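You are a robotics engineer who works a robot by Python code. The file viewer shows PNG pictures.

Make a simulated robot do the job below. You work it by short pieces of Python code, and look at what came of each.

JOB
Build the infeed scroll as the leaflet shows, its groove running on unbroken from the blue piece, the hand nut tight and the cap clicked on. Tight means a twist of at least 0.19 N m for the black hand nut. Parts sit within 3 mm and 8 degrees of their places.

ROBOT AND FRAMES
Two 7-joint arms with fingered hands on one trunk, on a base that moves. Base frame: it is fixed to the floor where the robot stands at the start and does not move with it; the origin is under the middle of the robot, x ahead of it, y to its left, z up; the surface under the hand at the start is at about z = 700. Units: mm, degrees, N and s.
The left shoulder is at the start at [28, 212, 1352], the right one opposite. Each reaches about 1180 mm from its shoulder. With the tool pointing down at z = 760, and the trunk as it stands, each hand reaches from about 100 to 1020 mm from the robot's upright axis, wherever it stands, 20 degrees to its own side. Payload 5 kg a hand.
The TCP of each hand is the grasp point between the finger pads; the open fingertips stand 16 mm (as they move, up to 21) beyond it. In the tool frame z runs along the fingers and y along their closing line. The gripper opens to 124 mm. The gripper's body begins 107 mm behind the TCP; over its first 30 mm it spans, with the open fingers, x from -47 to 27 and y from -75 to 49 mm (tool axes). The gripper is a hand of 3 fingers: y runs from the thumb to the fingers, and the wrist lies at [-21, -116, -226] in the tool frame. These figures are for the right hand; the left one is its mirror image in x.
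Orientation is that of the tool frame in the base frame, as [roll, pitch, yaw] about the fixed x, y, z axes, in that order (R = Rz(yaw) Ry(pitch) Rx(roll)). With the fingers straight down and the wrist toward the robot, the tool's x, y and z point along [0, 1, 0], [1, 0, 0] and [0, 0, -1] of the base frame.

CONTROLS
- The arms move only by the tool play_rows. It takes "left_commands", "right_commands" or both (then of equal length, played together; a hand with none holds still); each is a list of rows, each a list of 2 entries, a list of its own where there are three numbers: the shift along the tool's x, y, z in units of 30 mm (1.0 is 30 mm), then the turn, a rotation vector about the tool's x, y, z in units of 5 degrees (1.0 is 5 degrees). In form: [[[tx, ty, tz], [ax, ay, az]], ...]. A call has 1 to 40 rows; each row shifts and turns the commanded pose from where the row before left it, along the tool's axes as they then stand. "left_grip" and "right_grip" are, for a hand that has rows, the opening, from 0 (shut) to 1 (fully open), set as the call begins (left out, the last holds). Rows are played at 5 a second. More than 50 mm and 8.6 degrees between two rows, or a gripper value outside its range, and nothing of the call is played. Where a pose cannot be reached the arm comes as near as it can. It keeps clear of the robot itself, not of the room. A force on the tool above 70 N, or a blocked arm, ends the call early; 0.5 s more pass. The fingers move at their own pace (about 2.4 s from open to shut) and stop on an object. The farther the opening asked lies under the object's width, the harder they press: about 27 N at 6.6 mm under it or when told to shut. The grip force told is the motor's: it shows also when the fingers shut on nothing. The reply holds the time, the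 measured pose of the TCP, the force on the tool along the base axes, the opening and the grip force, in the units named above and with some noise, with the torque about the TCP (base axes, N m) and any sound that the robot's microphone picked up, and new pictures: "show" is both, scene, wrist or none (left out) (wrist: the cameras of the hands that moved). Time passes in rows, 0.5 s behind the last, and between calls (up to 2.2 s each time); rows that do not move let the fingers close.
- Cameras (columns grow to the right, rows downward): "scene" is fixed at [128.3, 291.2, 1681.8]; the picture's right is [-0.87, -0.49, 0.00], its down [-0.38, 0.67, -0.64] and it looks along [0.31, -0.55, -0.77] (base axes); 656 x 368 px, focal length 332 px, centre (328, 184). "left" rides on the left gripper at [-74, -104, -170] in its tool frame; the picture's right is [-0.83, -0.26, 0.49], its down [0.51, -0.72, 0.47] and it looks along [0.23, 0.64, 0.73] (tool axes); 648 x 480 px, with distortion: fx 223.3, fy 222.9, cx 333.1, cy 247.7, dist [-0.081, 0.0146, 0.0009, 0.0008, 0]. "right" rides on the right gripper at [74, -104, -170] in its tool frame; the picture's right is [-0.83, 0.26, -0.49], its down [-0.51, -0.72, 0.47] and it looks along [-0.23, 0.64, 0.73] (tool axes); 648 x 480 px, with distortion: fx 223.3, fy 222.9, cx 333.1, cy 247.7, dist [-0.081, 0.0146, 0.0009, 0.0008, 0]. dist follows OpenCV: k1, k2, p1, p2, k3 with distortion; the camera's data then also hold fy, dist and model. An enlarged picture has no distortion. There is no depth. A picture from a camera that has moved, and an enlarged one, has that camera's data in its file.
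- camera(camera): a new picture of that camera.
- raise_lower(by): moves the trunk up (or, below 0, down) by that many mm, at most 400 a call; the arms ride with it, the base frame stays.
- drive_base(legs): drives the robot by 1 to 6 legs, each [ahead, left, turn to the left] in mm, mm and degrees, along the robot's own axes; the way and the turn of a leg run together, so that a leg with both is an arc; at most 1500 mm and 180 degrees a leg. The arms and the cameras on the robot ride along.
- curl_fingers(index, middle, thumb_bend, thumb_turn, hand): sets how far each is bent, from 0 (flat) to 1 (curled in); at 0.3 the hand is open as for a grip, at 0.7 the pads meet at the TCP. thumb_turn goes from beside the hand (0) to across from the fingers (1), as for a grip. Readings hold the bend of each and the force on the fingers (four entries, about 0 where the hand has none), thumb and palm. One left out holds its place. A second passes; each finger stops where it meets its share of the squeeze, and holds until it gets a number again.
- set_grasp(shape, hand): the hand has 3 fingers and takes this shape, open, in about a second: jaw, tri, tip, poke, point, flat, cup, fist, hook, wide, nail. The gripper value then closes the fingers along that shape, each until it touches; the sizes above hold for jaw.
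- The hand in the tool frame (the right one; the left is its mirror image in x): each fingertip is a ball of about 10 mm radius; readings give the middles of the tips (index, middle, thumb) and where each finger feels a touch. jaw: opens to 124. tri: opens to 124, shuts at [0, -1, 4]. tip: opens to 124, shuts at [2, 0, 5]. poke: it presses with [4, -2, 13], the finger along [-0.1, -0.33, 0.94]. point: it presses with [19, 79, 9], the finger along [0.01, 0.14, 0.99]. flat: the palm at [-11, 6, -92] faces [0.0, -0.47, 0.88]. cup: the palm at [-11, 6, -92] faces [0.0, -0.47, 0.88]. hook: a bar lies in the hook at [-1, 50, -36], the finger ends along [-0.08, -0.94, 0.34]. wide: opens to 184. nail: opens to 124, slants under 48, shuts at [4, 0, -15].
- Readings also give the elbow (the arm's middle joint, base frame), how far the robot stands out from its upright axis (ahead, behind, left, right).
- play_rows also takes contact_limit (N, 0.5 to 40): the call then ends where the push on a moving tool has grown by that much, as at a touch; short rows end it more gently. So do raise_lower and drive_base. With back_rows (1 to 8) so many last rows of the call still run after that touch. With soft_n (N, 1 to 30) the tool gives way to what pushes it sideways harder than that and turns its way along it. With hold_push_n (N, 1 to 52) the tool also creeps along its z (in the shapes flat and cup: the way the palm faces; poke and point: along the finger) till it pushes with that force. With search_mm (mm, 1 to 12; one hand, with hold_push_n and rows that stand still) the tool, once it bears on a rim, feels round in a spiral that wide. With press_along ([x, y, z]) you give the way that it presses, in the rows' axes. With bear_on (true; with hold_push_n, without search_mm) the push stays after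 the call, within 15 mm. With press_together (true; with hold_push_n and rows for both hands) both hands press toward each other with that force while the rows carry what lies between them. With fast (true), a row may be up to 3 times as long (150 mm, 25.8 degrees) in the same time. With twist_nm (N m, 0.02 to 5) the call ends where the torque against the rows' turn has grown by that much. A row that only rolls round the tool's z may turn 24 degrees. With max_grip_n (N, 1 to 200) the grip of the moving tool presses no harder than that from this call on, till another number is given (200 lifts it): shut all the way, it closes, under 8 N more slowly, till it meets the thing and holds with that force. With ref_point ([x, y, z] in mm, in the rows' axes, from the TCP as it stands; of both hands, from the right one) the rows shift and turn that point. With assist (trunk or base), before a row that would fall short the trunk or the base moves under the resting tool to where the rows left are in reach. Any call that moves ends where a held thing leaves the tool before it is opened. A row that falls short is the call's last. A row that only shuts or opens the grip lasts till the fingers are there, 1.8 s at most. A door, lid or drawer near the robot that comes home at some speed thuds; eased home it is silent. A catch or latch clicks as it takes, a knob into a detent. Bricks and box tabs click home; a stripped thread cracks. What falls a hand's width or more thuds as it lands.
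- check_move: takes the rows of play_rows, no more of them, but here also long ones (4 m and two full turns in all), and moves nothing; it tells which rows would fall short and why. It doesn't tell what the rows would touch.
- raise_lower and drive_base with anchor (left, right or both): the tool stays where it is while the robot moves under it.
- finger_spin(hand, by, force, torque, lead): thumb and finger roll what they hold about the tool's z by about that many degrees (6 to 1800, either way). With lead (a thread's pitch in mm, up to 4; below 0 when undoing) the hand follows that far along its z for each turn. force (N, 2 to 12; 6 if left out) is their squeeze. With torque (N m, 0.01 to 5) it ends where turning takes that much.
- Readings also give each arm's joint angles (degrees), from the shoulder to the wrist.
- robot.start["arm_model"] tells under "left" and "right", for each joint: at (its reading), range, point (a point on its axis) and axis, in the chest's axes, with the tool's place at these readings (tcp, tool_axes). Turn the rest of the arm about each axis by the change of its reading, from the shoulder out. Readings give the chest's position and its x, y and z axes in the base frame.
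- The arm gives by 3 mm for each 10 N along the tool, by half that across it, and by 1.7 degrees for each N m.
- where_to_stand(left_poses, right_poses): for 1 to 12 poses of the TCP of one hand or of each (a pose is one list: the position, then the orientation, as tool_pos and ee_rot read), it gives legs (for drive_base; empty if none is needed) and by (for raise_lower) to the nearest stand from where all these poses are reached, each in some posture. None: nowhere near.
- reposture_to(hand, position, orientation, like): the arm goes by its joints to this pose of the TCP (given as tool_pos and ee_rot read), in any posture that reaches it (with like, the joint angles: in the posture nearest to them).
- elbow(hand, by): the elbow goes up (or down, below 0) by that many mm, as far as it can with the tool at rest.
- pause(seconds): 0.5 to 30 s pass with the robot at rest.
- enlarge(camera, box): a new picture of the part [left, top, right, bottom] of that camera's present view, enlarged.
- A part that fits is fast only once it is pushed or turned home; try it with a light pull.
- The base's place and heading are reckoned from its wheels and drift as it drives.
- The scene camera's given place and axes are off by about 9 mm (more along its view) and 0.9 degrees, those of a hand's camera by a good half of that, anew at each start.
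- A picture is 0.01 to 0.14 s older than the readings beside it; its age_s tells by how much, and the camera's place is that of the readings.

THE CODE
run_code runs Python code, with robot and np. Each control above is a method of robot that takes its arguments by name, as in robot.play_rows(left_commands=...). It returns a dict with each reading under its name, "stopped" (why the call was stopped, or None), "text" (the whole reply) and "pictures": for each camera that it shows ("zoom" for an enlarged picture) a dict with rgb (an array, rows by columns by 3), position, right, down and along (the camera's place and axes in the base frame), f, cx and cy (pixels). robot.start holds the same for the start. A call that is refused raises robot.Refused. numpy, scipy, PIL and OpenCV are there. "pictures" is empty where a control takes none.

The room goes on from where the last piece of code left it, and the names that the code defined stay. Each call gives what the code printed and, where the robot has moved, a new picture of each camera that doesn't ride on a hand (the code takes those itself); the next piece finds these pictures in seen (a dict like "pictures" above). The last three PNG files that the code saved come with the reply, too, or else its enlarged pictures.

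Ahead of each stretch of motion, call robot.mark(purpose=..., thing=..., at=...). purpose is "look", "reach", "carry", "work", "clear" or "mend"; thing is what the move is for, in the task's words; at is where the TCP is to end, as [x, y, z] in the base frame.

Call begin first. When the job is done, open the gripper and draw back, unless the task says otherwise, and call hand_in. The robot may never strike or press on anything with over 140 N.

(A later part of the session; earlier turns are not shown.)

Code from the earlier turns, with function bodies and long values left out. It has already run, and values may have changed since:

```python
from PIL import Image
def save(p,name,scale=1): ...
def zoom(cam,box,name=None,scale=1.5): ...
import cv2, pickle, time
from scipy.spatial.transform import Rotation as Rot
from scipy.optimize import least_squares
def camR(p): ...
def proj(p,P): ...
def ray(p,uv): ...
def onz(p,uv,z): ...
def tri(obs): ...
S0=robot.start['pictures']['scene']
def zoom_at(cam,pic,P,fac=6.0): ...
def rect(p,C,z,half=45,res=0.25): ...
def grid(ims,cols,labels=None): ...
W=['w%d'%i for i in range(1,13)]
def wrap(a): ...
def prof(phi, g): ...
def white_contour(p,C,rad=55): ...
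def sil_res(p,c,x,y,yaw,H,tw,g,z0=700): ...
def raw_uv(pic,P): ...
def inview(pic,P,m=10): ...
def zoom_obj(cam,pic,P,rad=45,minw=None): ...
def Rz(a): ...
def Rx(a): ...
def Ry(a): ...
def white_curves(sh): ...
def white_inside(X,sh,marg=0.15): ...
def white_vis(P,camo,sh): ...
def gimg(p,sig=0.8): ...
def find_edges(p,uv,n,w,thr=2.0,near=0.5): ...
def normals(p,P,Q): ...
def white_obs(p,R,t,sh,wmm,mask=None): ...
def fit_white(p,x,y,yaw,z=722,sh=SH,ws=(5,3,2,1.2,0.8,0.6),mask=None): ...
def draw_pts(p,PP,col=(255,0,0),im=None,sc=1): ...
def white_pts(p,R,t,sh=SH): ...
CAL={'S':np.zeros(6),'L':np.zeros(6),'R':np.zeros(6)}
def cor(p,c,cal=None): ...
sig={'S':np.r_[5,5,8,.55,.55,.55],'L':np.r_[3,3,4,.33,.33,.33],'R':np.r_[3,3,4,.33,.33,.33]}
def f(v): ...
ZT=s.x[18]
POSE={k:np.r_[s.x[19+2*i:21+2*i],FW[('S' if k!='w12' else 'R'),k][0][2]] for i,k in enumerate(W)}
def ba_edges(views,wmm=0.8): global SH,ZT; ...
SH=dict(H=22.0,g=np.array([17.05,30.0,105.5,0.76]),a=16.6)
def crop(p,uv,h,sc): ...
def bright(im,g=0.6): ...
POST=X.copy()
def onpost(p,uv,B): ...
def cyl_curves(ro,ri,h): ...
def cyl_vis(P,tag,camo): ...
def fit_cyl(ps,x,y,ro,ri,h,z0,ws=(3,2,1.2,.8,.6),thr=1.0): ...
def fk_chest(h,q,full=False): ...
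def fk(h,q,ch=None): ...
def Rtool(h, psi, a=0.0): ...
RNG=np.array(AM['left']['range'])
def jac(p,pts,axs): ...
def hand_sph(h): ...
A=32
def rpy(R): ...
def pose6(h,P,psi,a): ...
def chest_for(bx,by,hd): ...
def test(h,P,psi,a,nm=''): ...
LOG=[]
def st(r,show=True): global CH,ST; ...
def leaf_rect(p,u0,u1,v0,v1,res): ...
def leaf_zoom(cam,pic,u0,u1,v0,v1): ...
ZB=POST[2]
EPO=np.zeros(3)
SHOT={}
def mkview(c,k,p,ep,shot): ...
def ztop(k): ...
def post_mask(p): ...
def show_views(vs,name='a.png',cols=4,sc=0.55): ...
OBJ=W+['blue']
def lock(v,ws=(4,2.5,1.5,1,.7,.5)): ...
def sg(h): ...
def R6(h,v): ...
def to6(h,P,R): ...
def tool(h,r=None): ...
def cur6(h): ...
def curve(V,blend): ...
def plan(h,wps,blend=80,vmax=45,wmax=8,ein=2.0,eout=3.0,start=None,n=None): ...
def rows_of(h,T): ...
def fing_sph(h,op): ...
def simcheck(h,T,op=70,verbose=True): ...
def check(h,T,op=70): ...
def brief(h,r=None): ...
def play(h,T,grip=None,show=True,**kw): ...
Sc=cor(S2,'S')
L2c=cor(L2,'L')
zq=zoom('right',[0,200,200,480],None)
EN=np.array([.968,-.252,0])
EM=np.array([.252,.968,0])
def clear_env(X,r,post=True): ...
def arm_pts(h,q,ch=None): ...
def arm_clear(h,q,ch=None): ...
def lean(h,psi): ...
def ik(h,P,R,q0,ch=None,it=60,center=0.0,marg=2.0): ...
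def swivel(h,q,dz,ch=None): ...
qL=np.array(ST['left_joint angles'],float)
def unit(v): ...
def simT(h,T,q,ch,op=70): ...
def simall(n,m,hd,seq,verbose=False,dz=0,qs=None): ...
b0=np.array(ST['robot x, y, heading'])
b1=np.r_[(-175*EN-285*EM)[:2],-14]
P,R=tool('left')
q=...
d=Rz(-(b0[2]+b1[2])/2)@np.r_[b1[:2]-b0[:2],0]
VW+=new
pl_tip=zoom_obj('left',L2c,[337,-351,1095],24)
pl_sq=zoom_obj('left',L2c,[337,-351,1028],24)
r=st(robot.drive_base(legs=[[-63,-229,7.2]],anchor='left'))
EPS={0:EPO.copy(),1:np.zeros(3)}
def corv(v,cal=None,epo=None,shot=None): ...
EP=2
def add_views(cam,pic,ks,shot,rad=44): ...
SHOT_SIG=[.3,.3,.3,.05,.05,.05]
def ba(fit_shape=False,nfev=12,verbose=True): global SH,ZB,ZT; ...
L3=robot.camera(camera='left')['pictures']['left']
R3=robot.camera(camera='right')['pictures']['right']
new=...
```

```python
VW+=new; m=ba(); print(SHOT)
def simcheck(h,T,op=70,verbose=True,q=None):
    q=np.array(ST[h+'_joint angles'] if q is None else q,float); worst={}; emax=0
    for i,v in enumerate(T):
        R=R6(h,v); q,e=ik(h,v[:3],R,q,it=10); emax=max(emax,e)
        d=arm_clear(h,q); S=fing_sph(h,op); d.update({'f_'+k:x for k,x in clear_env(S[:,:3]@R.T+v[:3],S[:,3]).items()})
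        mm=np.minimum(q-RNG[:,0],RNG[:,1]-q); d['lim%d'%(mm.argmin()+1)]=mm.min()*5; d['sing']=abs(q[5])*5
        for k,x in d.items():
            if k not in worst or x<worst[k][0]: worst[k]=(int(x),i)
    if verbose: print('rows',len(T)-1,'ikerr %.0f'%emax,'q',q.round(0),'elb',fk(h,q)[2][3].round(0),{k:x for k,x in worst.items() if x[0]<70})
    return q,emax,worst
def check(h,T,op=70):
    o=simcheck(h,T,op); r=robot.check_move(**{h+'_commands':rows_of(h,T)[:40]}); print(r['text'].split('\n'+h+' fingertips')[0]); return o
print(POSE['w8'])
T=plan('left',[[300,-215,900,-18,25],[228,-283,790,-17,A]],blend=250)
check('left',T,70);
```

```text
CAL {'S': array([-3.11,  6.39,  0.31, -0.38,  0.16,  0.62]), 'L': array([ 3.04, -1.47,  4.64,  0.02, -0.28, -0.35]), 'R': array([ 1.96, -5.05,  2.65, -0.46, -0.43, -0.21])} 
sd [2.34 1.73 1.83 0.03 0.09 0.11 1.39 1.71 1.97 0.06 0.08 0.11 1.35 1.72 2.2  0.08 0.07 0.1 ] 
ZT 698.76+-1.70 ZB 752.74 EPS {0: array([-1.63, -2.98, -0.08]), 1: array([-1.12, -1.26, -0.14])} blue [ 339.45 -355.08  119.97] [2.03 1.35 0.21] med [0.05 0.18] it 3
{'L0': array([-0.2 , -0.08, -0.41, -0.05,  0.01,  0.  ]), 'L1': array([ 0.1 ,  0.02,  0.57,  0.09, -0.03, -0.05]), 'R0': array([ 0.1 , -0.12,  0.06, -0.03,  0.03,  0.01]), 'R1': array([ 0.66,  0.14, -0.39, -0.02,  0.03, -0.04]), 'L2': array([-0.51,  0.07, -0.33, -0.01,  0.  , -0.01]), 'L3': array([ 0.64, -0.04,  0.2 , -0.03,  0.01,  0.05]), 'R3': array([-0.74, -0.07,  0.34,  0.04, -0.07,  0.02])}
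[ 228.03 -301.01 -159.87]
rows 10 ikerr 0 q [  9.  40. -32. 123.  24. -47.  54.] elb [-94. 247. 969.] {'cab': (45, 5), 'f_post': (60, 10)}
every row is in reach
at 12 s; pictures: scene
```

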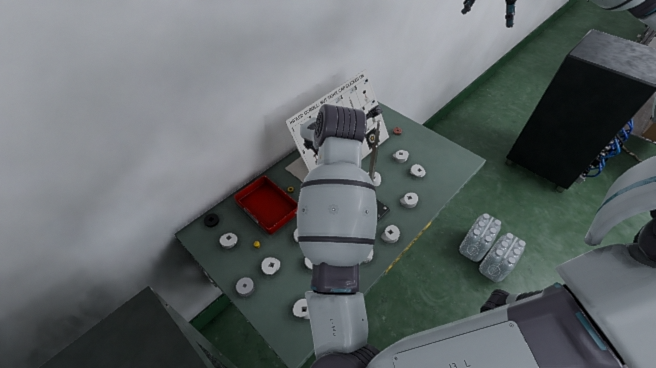

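```python
robot.mark(purpose='reach',thing='white scroll piece 1',at=[228,-283,790])
r=play('left',T)
L4=robot.camera(camera='left')['pictures']['left']; save(L4,'a.png',2)
new=add_views('left',L4,['w6','w7','w8','w9','w10','w11','w12','blue'],'L4'); show_views(new,'b.png')
```

```text
left t 14.1 stop None pose [ 226.4 -282.5  790.6  -17.4   31.5   -0.1] F [-0.6, -0.1, -1.2] Tq [0.0, -0.02, 0.02] open 66.0 grip 0.1
   tips [[0.6, 43.1, 5.2], [13.1, -3.8, -57.4], [0.4, -44.6, 3.7]] ff [0.0, 0.1, 0.0, 0.1, 0.0, 0.0] q [8.7, 39.5, -32.2, 122.8, 23.9, -47.3, 53.3] elb [-94.9, 247.0, 970.2] chest [-232.5, -235.0, 1357.2]
   >> left joints allow a turn about the tool's z of: [40.0, -80.0]
   >> stops so far: 1
at 14 s; pictures: scene, a.png, b.png
```

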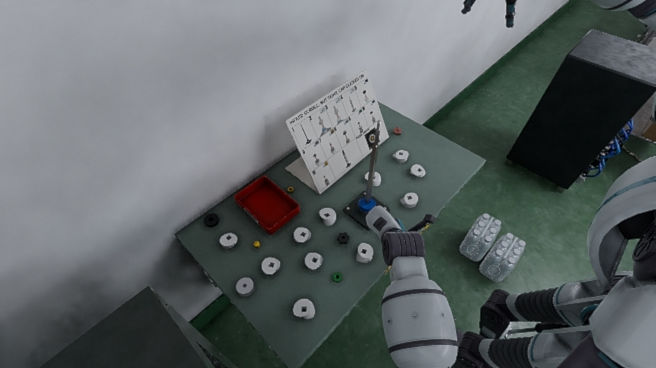

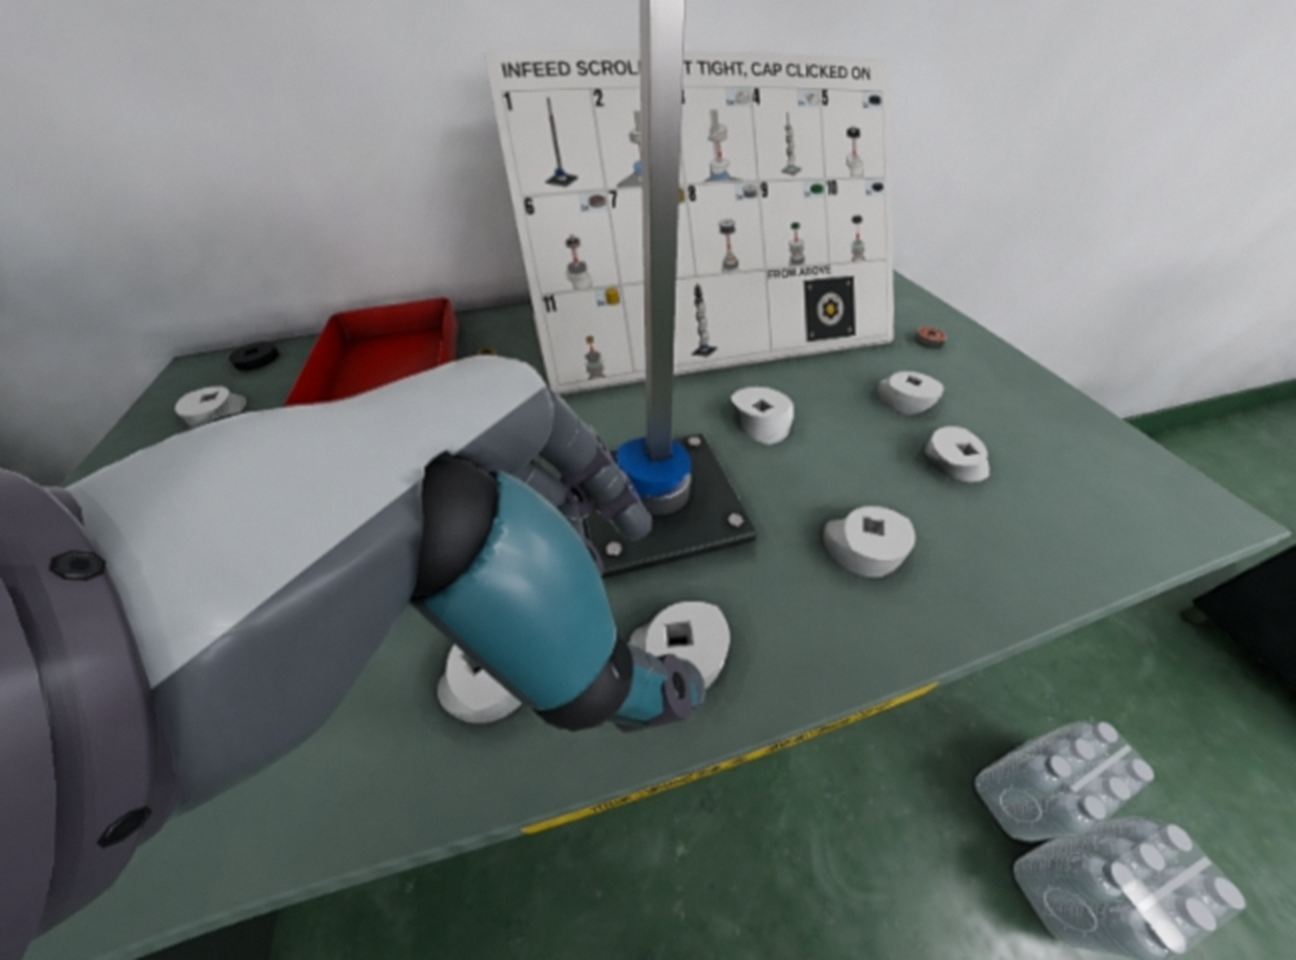

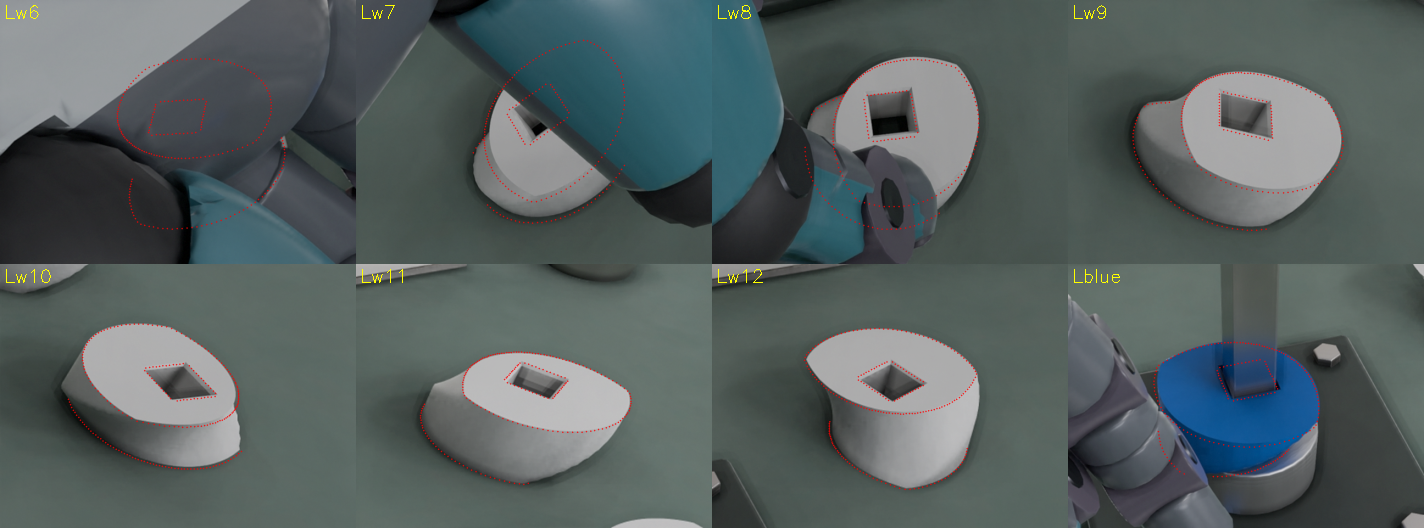

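```python
new=[v for v in new if v['k'] not in('w6','w7')]+add_views('left',L4,['w1'],'L4')
for v in new: lock(v,(3,2,1.5,1,.7,.5)); print(v['c'],v['k'],v['loc']-POSE[v['k']],v['q'])
VW+=new; m=ba(); print(SHOT); print(POSE['w8'])
zoom('left',[255,330,480,430],'a.png',2);
```

```text
L w8 [ 1.01 -1.13  0.  ] (0.03, 140)
L w9 [ 0.83 -0.83 -0.18] (0.06, 216)
L w10 [ 0.69 -0.38  0.05] (0.04, 225)
L w11 [ 0.14 -0.19 -0.1 ] (0.05, 206)
L w12 [ 0.13 -0.68  0.14] (0.05, 222)
L blue [ 0.74 -1.17 -0.4 ] (0.06, 131)
L w1 [-0.77 -2.72  0.01] (0.07, 196)
CAL {'S': array([-2.65,  5.14, -0.17, -0.38,  0.16,  0.62]), 'L': array([ 3.48, -1.74,  2.89,  0.09, -0.33, -0.36]), 'R': array([ 3.16, -5.26,  1.83, -0.47, -0.43, -0.21])} 
sd [1.89 1.54 1.4  0.03 0.07 0.08 0.89 1.6  1.65 0.04 0.07 0.08 0.95 1.54 1.84 0.06 0.06 0.08] 
ZT 700.05+-1.15 ZB 754.09 EPS {0: array([-1.31, -2.93, -0.09]), 1: array([-0.38, -1.46, -0.15])} blue [ 339.46 -355.86  119.97] [1.97 0.94 0.19] med [0.05 0.18] it 3
{'L0': array([-0.27, -0.13, -0.45, -0.05,  0.01,  0.01]), 'L1': array([-0.01,  0.05,  0.52,  0.07, -0.03, -0.05]), 'R0': array([ 0.11, -0.09,  0.05, -0.03,  0.03,  0.01]), 'R1': array([ 0.61,  0.19, -0.45, -0.03,  0.02, -0.05]), 'L2': array([-0.38,  0.02, -0.18, -0.02,  0.01, -0.01]), 'L3': array([ 0.71, -0.37,  0.67, -0.01,  0.02,  0.06]), 'R3': array([-0.69, -0.15,  0.41,  0.05, -0.06,  0.03]), 'L4': array([-0.01,  0.41, -0.54,  0.02, -0.02, -0.02])}
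[ 228.08 -301.78 -159.9 ]
at 14 s; pictures: a.png
```

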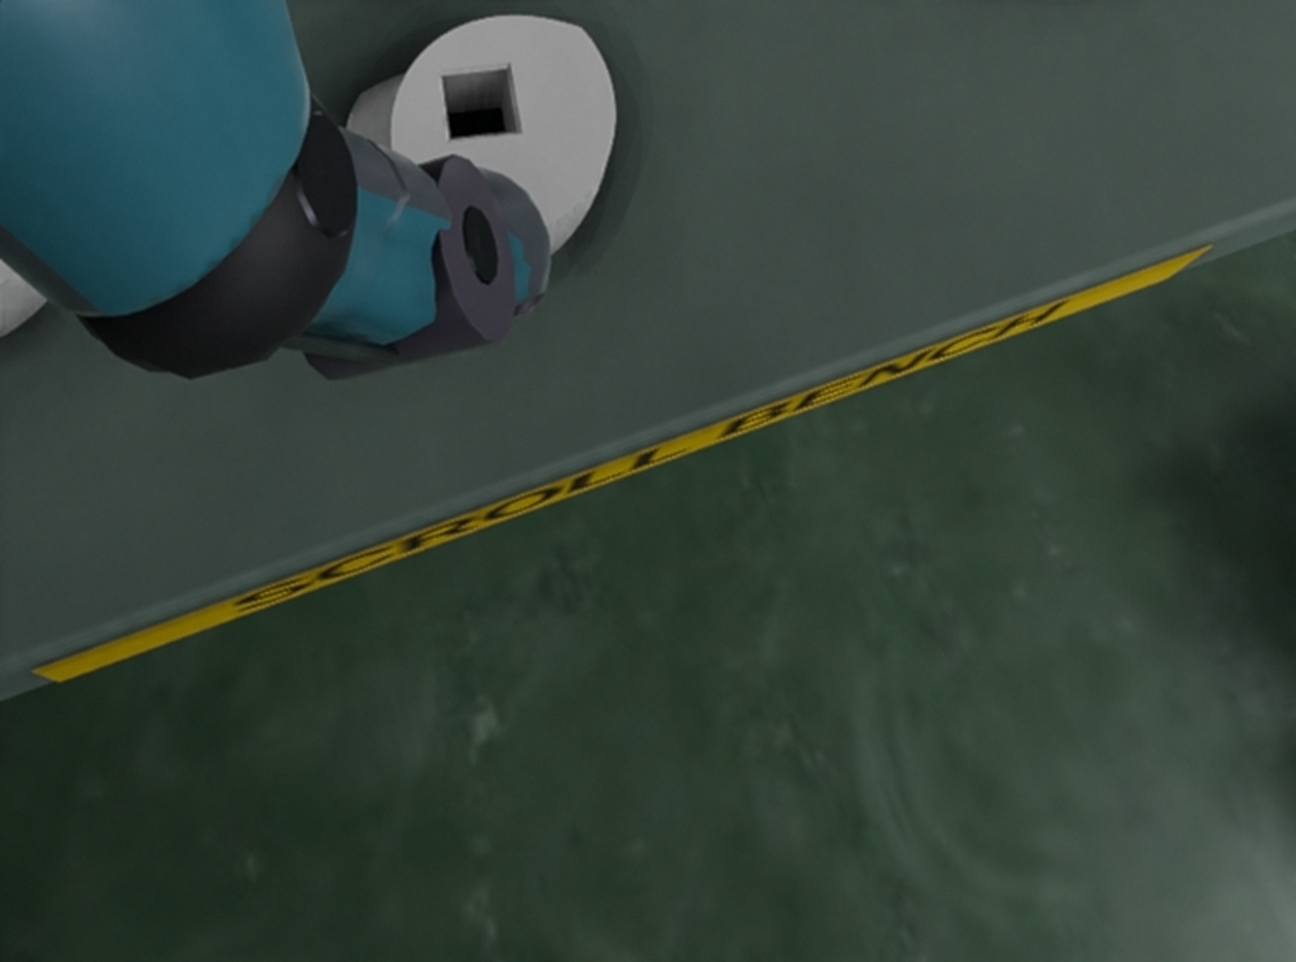

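```python
MID={'left':np.array([0.3,-0.5,3.8]),'right':np.array([-0.3,-0.5,3.8])}
def grasp6(h,k,psi_near,a=A,zp=13.0,dpsi=0.):
    x,y,yaw=POSE[k]; cr=yaw-90*(22-zp)/22
    psi=psi_near+(wrap(2*(cr-psi_near))/2)+dpsi
    M=np.r_[x+6.5*np.cos(np.radians(cr)),y+6.5*np.sin(np.radians(cr)),ZT+zp]
    v=np.r_[0,0,0,psi,a,0]; v[:3]=M-R6(h,v)@MID[h]; return v
g=grasp6('left','w8',-17); print(g)
T=plan('left',[g+[0,0,30,0,0,0],g],blend=25,vmax=25)
simcheck('left',T,66)
robot.mark(purpose='reach',thing='white scroll piece 1',at=g[:3].tolist())
r=play('left',T)
def zoom_tcp(h,off=(0,0,3),rad=50):
    P,R=tool(h); pic=robot.camera(camera=h)['pictures'][h]
    return zoom_obj(h,cor(pic,h[0].upper()),P+R@np.array(off,float),rad)
zg=zoom_tcp('left'); p=cor(zg,'L'); k='w8'
im=draw_pts(p,white_pts(p,Rz(POSE[k][2]),np.r_[POSE[k][:2],ZT+22]),sc=2)
P,R=tool('left'); im=draw_pts(p,np.array(ST['left_fingertips'])@R.T+P,(0,255,0),im,2)
Image.fromarray(im).save('a.png')
```

```text
[ 222.84 -298.37  716.43  -16.72   32.      0.  ]
rows 6 ikerr 0 q [  8.  35. -35. 114.  21. -40.  51.] elb [-111.  220.  949.] {'f_post': (54, 4), 'f_table': (-2, 6)}
left t 15.7 stop None pose [ 224.6 -298.2  717.3  -16.3   32.4    0.2] F [0.5, 1.2, 2.9] Tq [0.06, 0.11, -0.01] open 66.4 grip 0.0
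   tips [[0.6, 43.1, 5.2], [13.1, -3.8, -57.4], [0.4, -44.6, 3.7]] ff [0.2, 0.0, 0.0, 0.0, 2.4, 0.0] q [7.5, 35.0, -34.3, 113.8, 21.1, -40.1, 51.1] elb [-110.8, 217.3, 947.2] chest [-232.6, -235.0, 1357.2]
   >> left_touch: [-, -, [8.6, -48.5, 14.8]]
   >> left joints allow a turn about the tool's z of: [40.0, -110.0]
   >> stops so far: 1
at 16 s; pictures: scene, a.png
```

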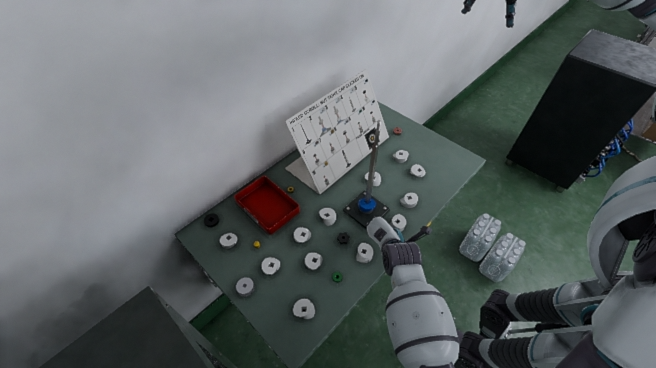

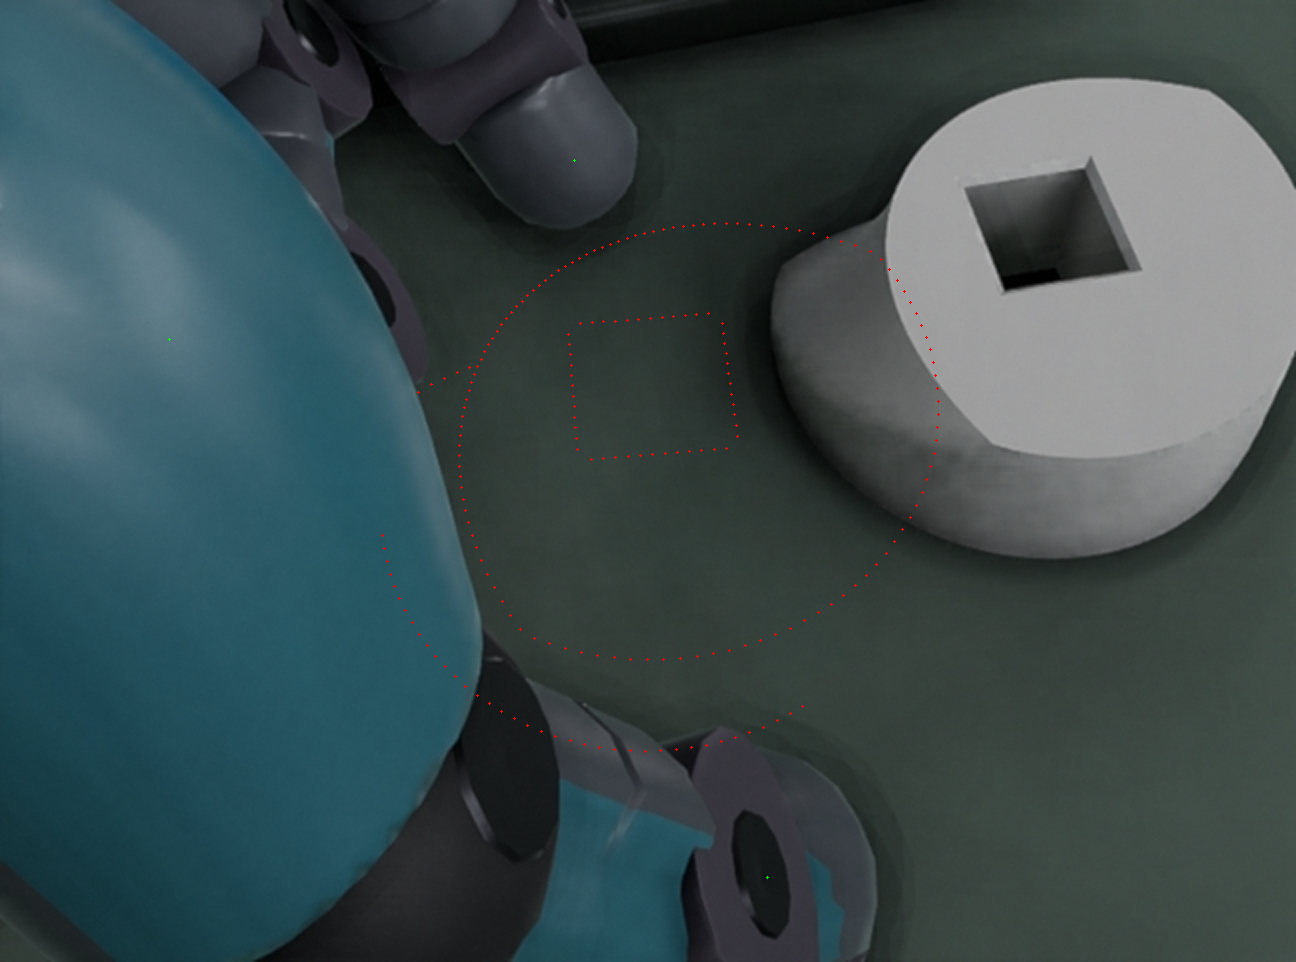

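```python
P,R=tool('left')
zs=zoom_at('scene',cor(S0,'S'),P+[0,0,30]); Image.fromarray(bright(cv2.resize(zs['rgb'],None,fx=2.2,fy=2.2,interpolation=cv2.INTER_CUBIC),.7)).save('a.png')
L5=robot.camera(camera='left')['pictures']['left']
zh=zoom_obj('left',cor(L5,'L'),P+R@np.array([10,20,-25.]),55); Image.fromarray(bright(cv2.resize(zh['rgb'],None,fx=2,fy=2,interpolation=cv2.INTER_CUBIC),.6)).save('b.png')
X=onz(cor(zg,'L'),np.array([1050,226])/2,722)[0]; print(X)
zw=zoom_obj('left',cor(L5,'L'),X,50); u=fit_white(cor(zw,'L'),X[0],X[1],-150,z=ZT+22,sh=SH,ws=(5,4,3,2,1.2,.8,.5)); print(u)
R4=robot.camera(camera='right')['pictures']['right']; print(inview(R4,P),proj(R4,P))
zr4=zoom_obj('right',cor(R4,'R'),P+[0,0,40],90); Image.fromarray(bright(cv2.resize(zr4['rgb'],None,fx=2,fy=2,interpolation=cv2.INTER_CUBIC),.7)).save('c.png')
```

```text
[ 223.3  -351.41  722.  ]
(array([ 223.97, -351.31, -153.58]), 0.05213658970855642, 207)
False [[-78.34 292.46]]
at 16 s; pictures: a.png, b.png, c.png
```

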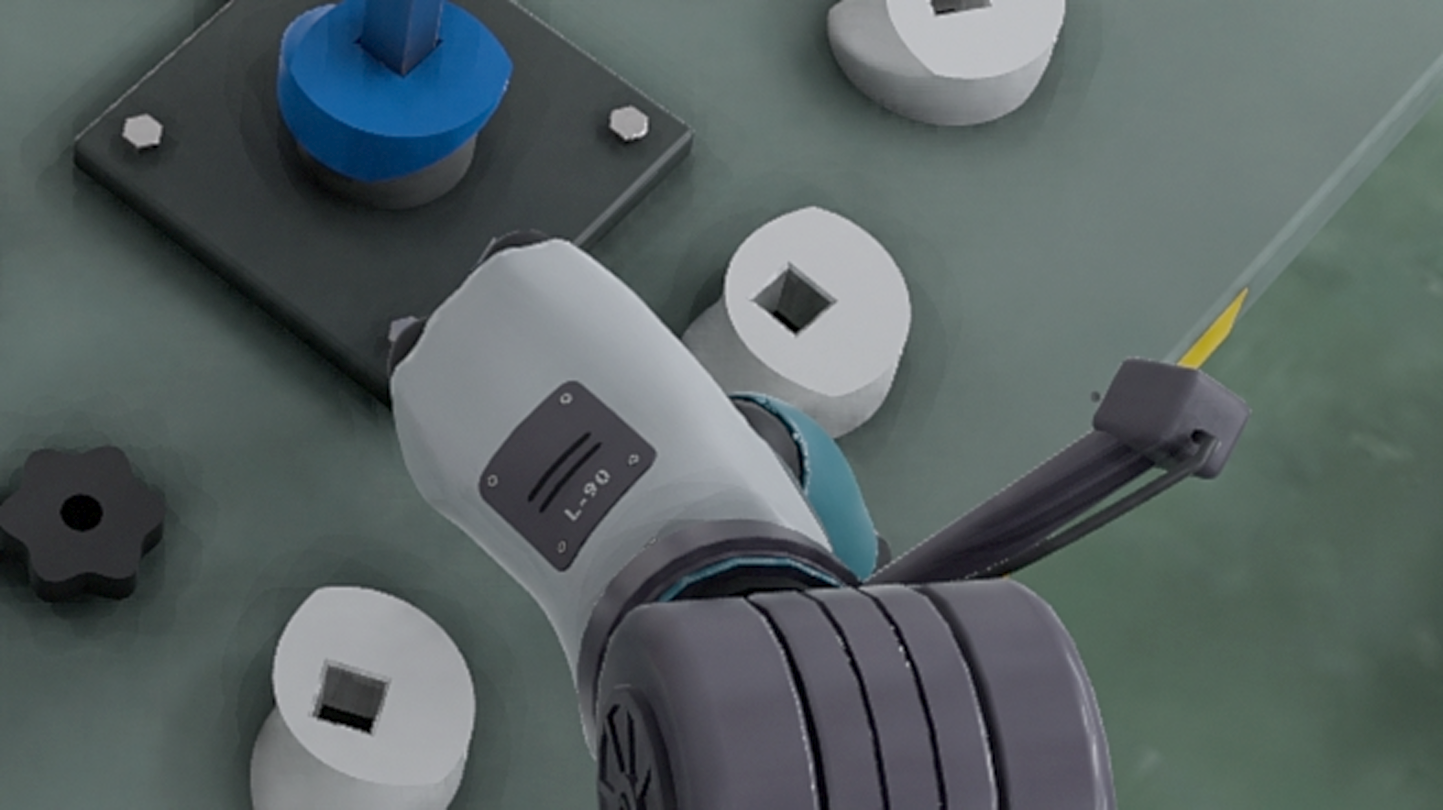

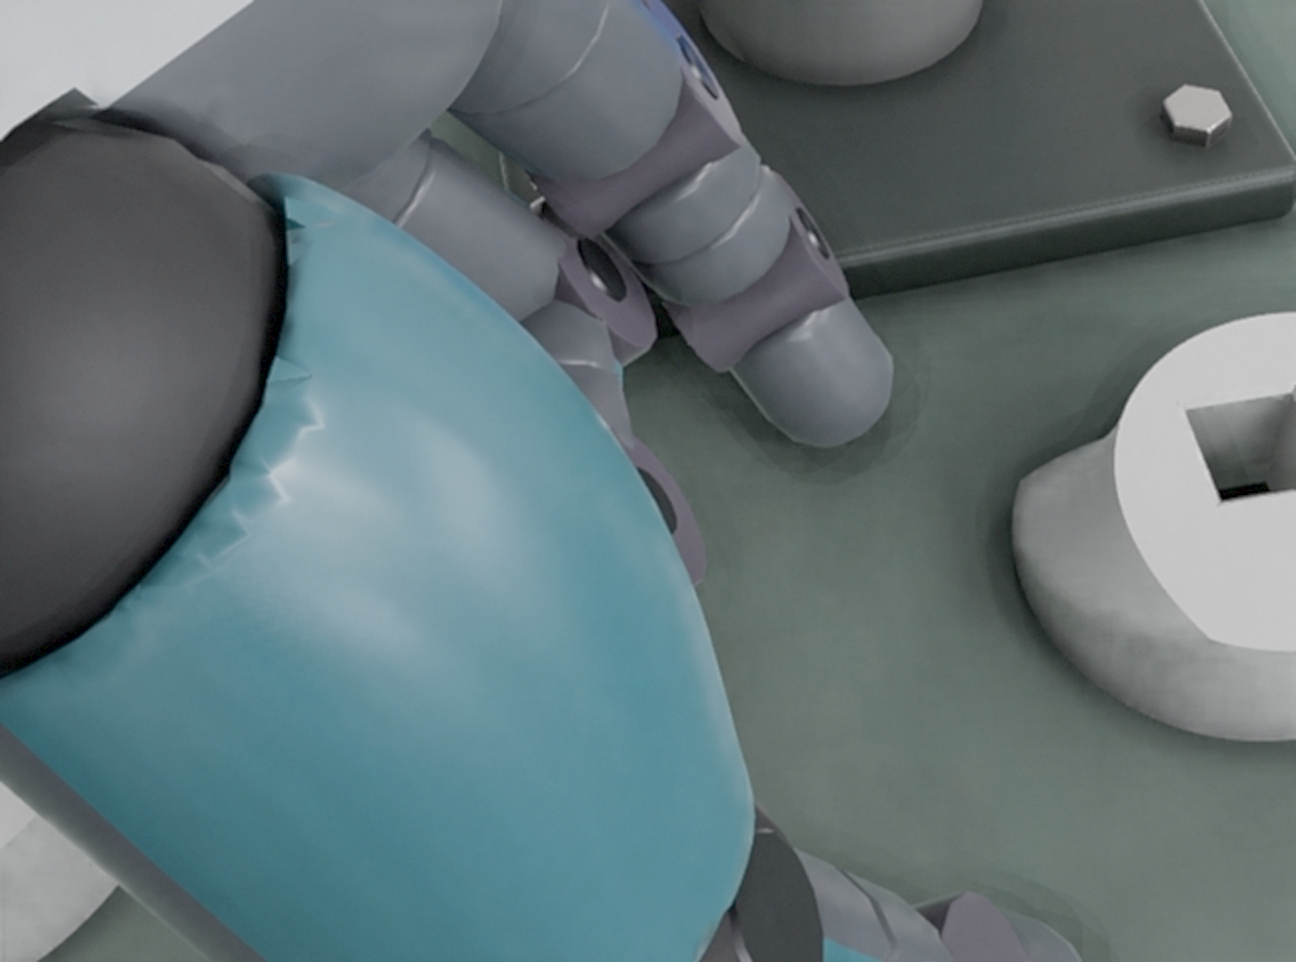

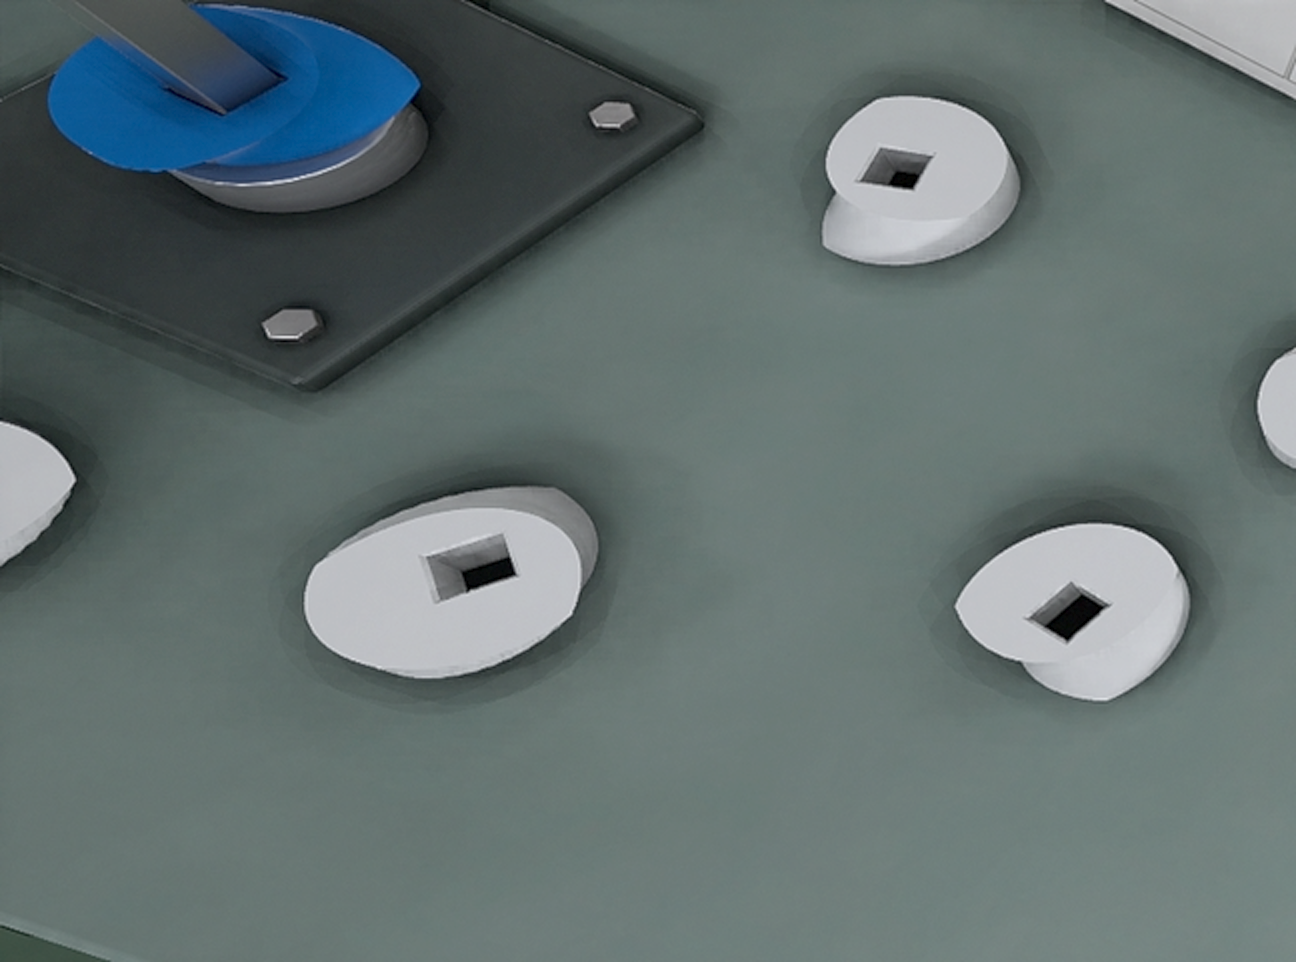

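```python
def to_tool(p,P,R):
    q=dict(p); q['position']=R.T@(p['position']-P)
    for k in('right','down','along'): q[k]=R.T@p[k]
    return q
zt_=to_tool(cor(zh,'L'),P,R)
def onx(p,uv,x):
    d=ray(p,uv)[0]; return p['position']+d*(x-p['position'][0])/d[0]
for x in (1,3,5): print('mid PIP',onx(zt_,(300,135),x),'DIP',onx(zt_,(655/2,250),x))
for x in (-13,-11,-9): print('idx PIP',onx(zt_,(697/2,67/2),x),'DIP',onx(zt_,(811/2,233/2),x),'tip',onx(zt_,(828/2,378/2),x+11.6))
zg_=to_tool(cor(zg,'L'),P,R)
for x in (-17,-15,-13): print('thumb IP',onx(zg_,(762/2,873/2),x))
print(proj(zt_,np.array(ST['left_fingertips']))*2)
# old piece in tool frame
Pw=white_curves(SH)[0]@Rz(POSE['w8'][2]).T+np.r_[POSE['w8'][:2],ZT+22]; Pt=(Pw-P)@R
for c in (onx(zt_,(300,135),3)+[11,0,0],onx(zt_,(655/2,250),3)+[11,0,0]): print(c,np.linalg.norm(Pt-c,axis=1).min(), (R@c+P))
```

```text
mid PIP [  1.    30.75 -46.91] DIP [  1.     0.57 -44.16]
mid PIP [  3.    34.21 -43.79] DIP [  3.     3.25 -40.97]
mid PIP [  5.    37.67 -40.67] DIP [  5.     5.92 -37.78]
idx PIP [-13.    60.07 -39.83] DIP [-13.   45.1 -20.1] tip [-1.4  39.57 -0.98]
idx PIP [-11.    65.22 -35.8 ] DIP [-11.    49.78 -15.44] tip [ 0.6  43.38  3.47]
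idx PIP [ -9.    70.37 -31.76] DIP [ -9.    54.46 -10.78] tip [ 2.6  47.18  7.92]
thumb IP [-17.   -57.68 -35.84]
thumb IP [-15.   -56.15 -31.4 ]
thumb IP [-13.   -54.63 -26.96]
[[ 835.33  385.  ]
 [ 474.32  544.41]
 [1008.42 1024.72]]
[ 14.    34.21 -43.79] 39.45956403055053 [ 267.46 -274.04  746.67]
[ 14.     3.25 -40.97] 27.313706433854126 [ 237.33 -266.74  744.38]
at 16 s; pictures: none, as the robot has not moved
```

```python
print(ST['left_bend'],[l['left_bend'] for l in LOG])
OLD={'w8':POSE['w8'].copy()}; NOW={k:POSE[k].copy() for k in W}; NOW['w8']=u[0].copy()
MID={'left':np.array([0.4,0,3.0]),'right':np.array([-0.4,0,3.0])}
def grasp6(h,k,psi_near,a=A,zp=16.0,dpsi=0.,off=5.5):
    x,y,yaw=NOW[k]; cr=yaw-36+dpsi
    psi=psi_near+(wrap(2*(cr-psi_near))/2)
    M=np.r_[x+off*np.cos(np.radians(cr)),y+off*np.sin(np.radians(cr)),ZT+zp]
    v=np.r_[0,0,0,psi,a,0]; v[:3]=M-R6(h,v)@MID[h]; return v
g=grasp6('left','w8',-10); print(g)
c=cur6('left'); ln=lean('left',g[3])
T=plan('left',[np.r_[g[:3]+ln*38,(c[3]+g[3])/2,A,0],g],blend=15,vmax=8,wmax=3); print(T)
simcheck('left',T,66)
robot.mark(purpose='mend',thing='white scroll piece 1',at=g[:3].tolist())
r=play('left',T,contact_limit=3)
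def look_white(h,k,name='a.png',z=None):
    zg=zoom_tcp(h); p=cor(zg,h[0].upper()); z=z or ZT+22
    u=fit_white(p,*NOW[k],z=z,sh=SH,ws=(3,2,1.2,.8,.5)); print('seen',u,'moved',u[0]-NOW[k])
    im=draw_pts(p,white_pts(p,Rz(NOW[k][2]),np.r_[NOW[k][:2],z]),sc=1.5)
    P,R=tool(h); im=draw_pts(p,np.array(ST[h+'_fingertips'])@R.T+P,(0,255,0),im,1.5)
    Image.fromarray(bright(im,.8)).save(name); return u[0]
look_white('left','w8')
```

```text
[0.47, 0.93, 0.5, 1.0] [[0.32, 0.93, 0.3, 0.97], [0.64, 1.0, 0.57, 1.0], [0.47, 0.93, 0.5, 1.0], [0.47, 0.93, 0.5, 1.0], [0.47, 0.93, 0.5, 1.0]]
[ 218.76 -349.16  718.81   -9.58   32.      0.  ]
[[ 224.6  -298.2   717.3   -16.3    32.4     0.2 ]
 [ 224.67 -300.17  717.52  -15.81   32.34    0.17]
 [ 224.8  -306.07  718.14  -14.4    32.18    0.09]
 [ 224.34 -313.96  718.61  -13.01   32.05    0.03]
 [ 223.34 -321.82  718.79  -12.05   32.      0.  ]
 [ 222.05 -329.63  718.81  -11.33   32.      0.  ]
 [ 220.73 -337.44  718.81  -10.63   32.      0.  ]
 [ 219.64 -343.95  718.81  -10.04   32.      0.  ]
 [ 218.98 -347.86  718.81   -9.69   32.      0.  ]
 [ 218.76 -349.16  718.81   -9.58   32.      0.  ]]
rows 9 ikerr 0 q [  5.  24. -33. 114.   8. -46.  56.] elb [-153.  149.  909.] {'f_post': (33, 8), 'f_table': (-1, 1)}
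left t 18.6 stop None pose [ 218.2 -351.7  718.    -9.9   32.1    0.1] F [-0.9, -0.8, 1.0] Tq [-0.02, 0.01, 0.0] open 66.9 grip 0.1
   tips [[0.6, 43.7, 5.4], [13.1, -3.8, -57.4], [0.4, -44.6, 3.7]] ff [0.0, 0.0, 0.0, 0.0, 0.0, 0.0] q [5.0, 24.4, -32.8, 113.9, 8.1, -46.0, 56.2] elb [-153.1, 147.9, 907.1] chest [-232.8, -234.9, 1357.6]
   >> left joints allow a turn about the tool's z of: [320.0, -50.0]
   >> stops so far: 1
seen (array([ 224.1 , -352.31, -153.17]), 0.09204166164853028, 165) moved [ 0.13 -1.01  0.41]
at 19 s; pictures: scene, a.png
```

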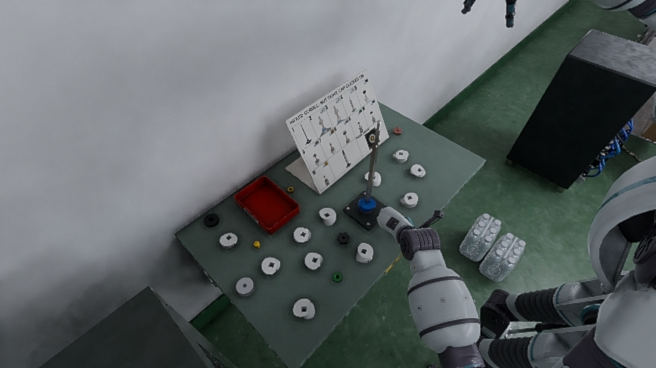

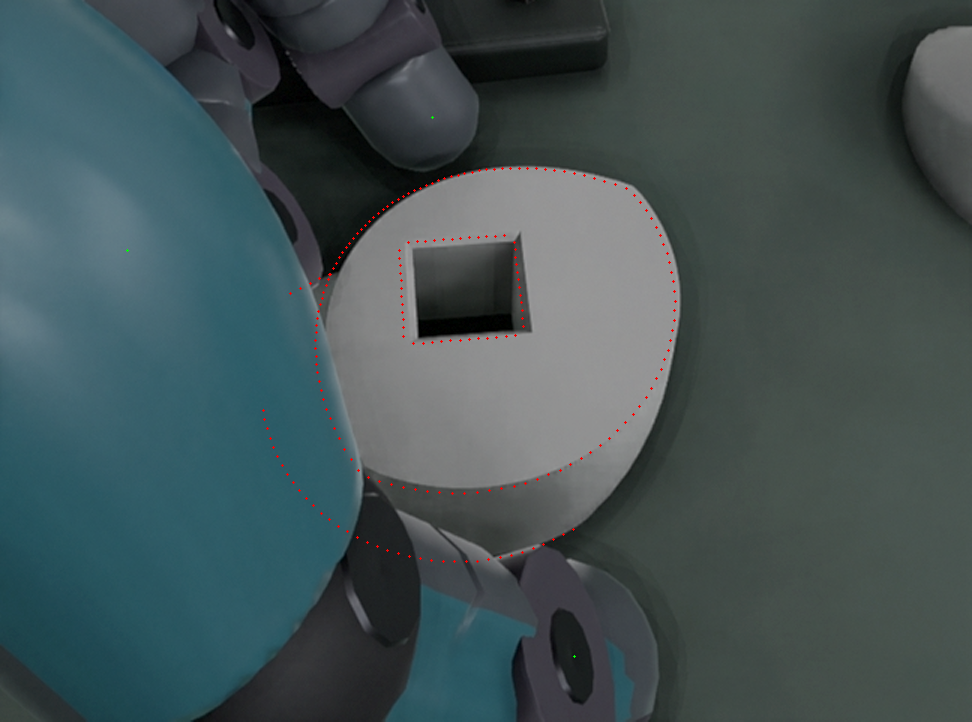

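```python
def hand_mask(p):
    # keep only edge points that have a neutral bright pixel nearby (white piece)
    G=gimg(p,1.5); lum=G.mean(2); neutral=(np.abs(G[...,0]-G[...,1])<0.06*lum+2)&(np.abs(G[...,2]-G[...,1])<0.075*lum+2)&(lum>70)
    return neutral
def fit6(ps,R,t,ws=(2.5,1.5,1,.7,.5,.4),masks=None,prior=None):
    P=white_curves(SH)[0]
    for w in ws:
        O=[white_obs(p,R,t,SH,w,None if masks is None else masks[i]) for i,p in enumerate(ps)]
        def f(x):
            Rr=Rot.from_rotvec(x[3:],degrees=True).as_matrix()@R; out=[]
            for p,(idx,e,n,ppm) in zip(ps,O): out.append(((proj(p,P[idx]@Rr.T+t+x[:3])-e)*n).sum(1)/ppm)
            return np.concatenate(out)
        s=least_squares(f,np.zeros(6),loss='cauchy',f_scale=w/5)
        R=Rot.from_rotvec(s.x[3:],degrees=True).as_matrix()@R; t=t+s.x[:3]
    sd=np.sqrt(np.diag(np.linalg.inv(s.jac.T@s.jac)))*0.15
    return R,t,float(np.median(np.abs(s.fun))),len(s.fun),sd
def ypr(R): return Rot.from_matrix(R).as_euler('ZYX',degrees=True)
zg=zoom_tcp('left',rad=45); p=cor(zg,'L')
Rw,tw,e,n,sd=fit6([p],Rz(NOW['w8'][2]),np.r_[NOW['w8'][:2],ZT+22]); print(ypr(Rw),tw,e,n,sd)
Image.fromarray(bright(draw_pts(p,white_pts(p,Rw,tw),sc=2),.7)).save('a.png')
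zs=zoom_at('scene',cor(S0,'S'),tw); ps=cor(zs,'S')
Image.fromarray(bright(draw_pts(ps,white_pts(ps,Rw,tw),sc=3),.7)[200:900,500:1500]).save('b.png')
```

```text
[-153.41   -0.05   -0.11] [ 223.62 -352.16  722.87] 0.028456702623438808 168 [0.09 0.04 0.16 0.21 0.14 0.24]
at 19 s; pictures: a.png, b.png
```

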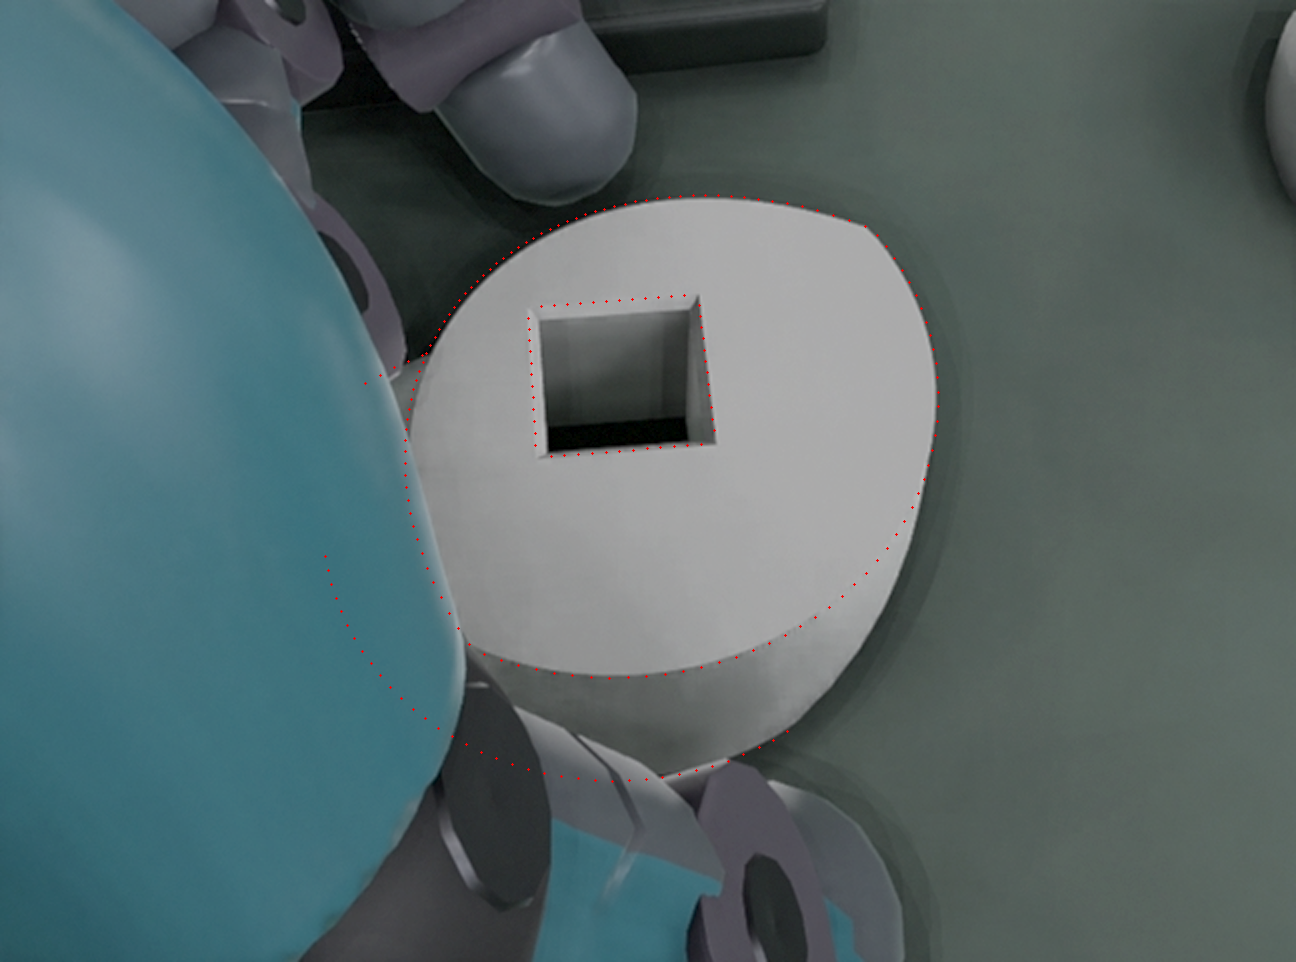

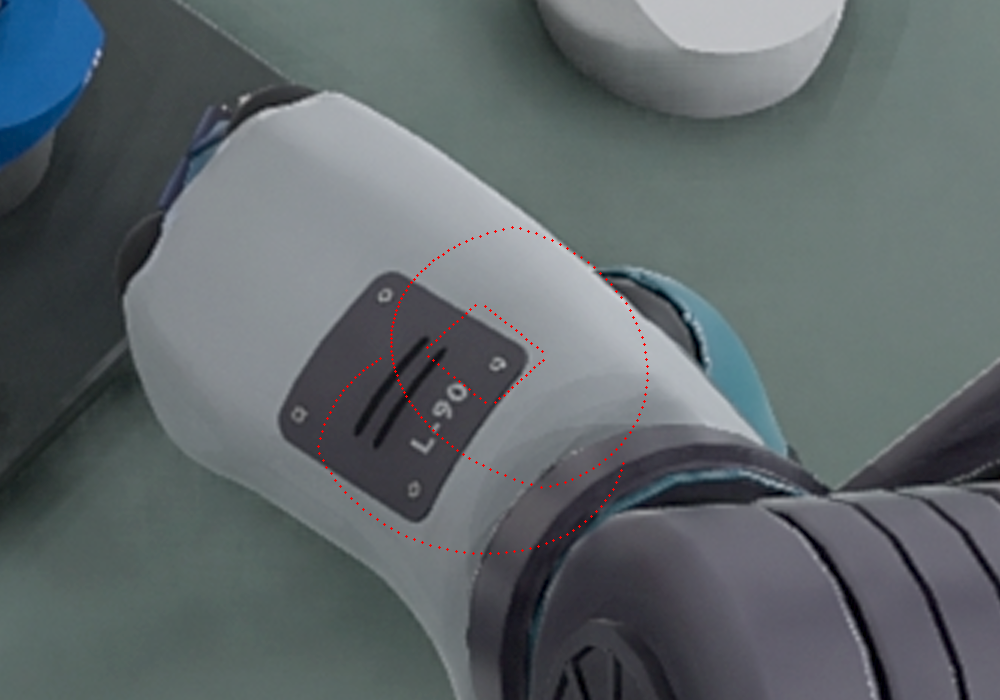

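```python
c=cur6('left'); d=lean('left',c[3])*1.4+[0,0,0.5]
T=np.array([c,c+np.r_[d,0,0,0]]+[c+np.r_[d,0,0,0]]*4)
robot.mark(purpose='reach',thing='white scroll piece 1',at=T[-1][:3].tolist())
r=play('left',T,grip=0,max_grip_n=14)
def inhand(h,R0,t0,name='a.png',ws=(3,2,1.5,1,.7,.5,.4)):
    # R0,t0: guess in tool frame; returns pose in tool frame
    zg=zoom_tcp(h,rad=45); P,R=tool(h); p=to_tool(cor(zg,h[0].upper()),P,R)
    Rw,tw,e,n,sd=fit6([p],R0,t0,ws=ws)
    print('in hand t',tw,'| base',R@tw+P,'ypr',ypr(R@Rw),'fit %.3f n %d'%(e,n))
    if name: Image.fromarray(bright(draw_pts(p,white_pts(p,Rw,tw),sc=1.5),.8)).save(name)
    return Rw,tw
P,R=tool('left'); Rh,th=inhand('left',R.T@Rw,R.T@(tw-P))
```

```text
left t 20.0 stop None pose [ 218.6 -350.6  717.3   -9.9   32.1    0.1] F [0.2, -0.5, -0.4] Tq [-0.01, 0.02, -0.03] open 42.9 grip 13.7
   tips [[-0.7, 29.9, 5.3], [12.0, -4.1, -58.1], [-0.5, -33.9, 4.3]] ff [3.8, 0.0, 0.1, 0.1, 3.8, 0.0] q [5.0, 24.6, -32.7, 113.9, 8.2, -45.9, 56.2] elb [-151.4, 149.2, 908.3] chest [-232.8, -235.0, 1357.6]
   >> left_mean force: [-0.19, 0.12, 0.21]
   >> left_touch: [[-0.4, 22.4, 4.4], -, [-0.5, -25.4, 3.9]]
   >> right_mean force: [0.04, 0.2, -0.12]
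   >> left joints allow a turn about the tool's z of: [320.0, -50.0]
   >> stops so far: 1
in hand t [-1.11  6.84 -4.78] | base [ 225.62 -350.21  721.93] ypr [-153.38    0.13   -0.24] fit 0.033 n 166
at 20 s; pictures: scene, a.png
```

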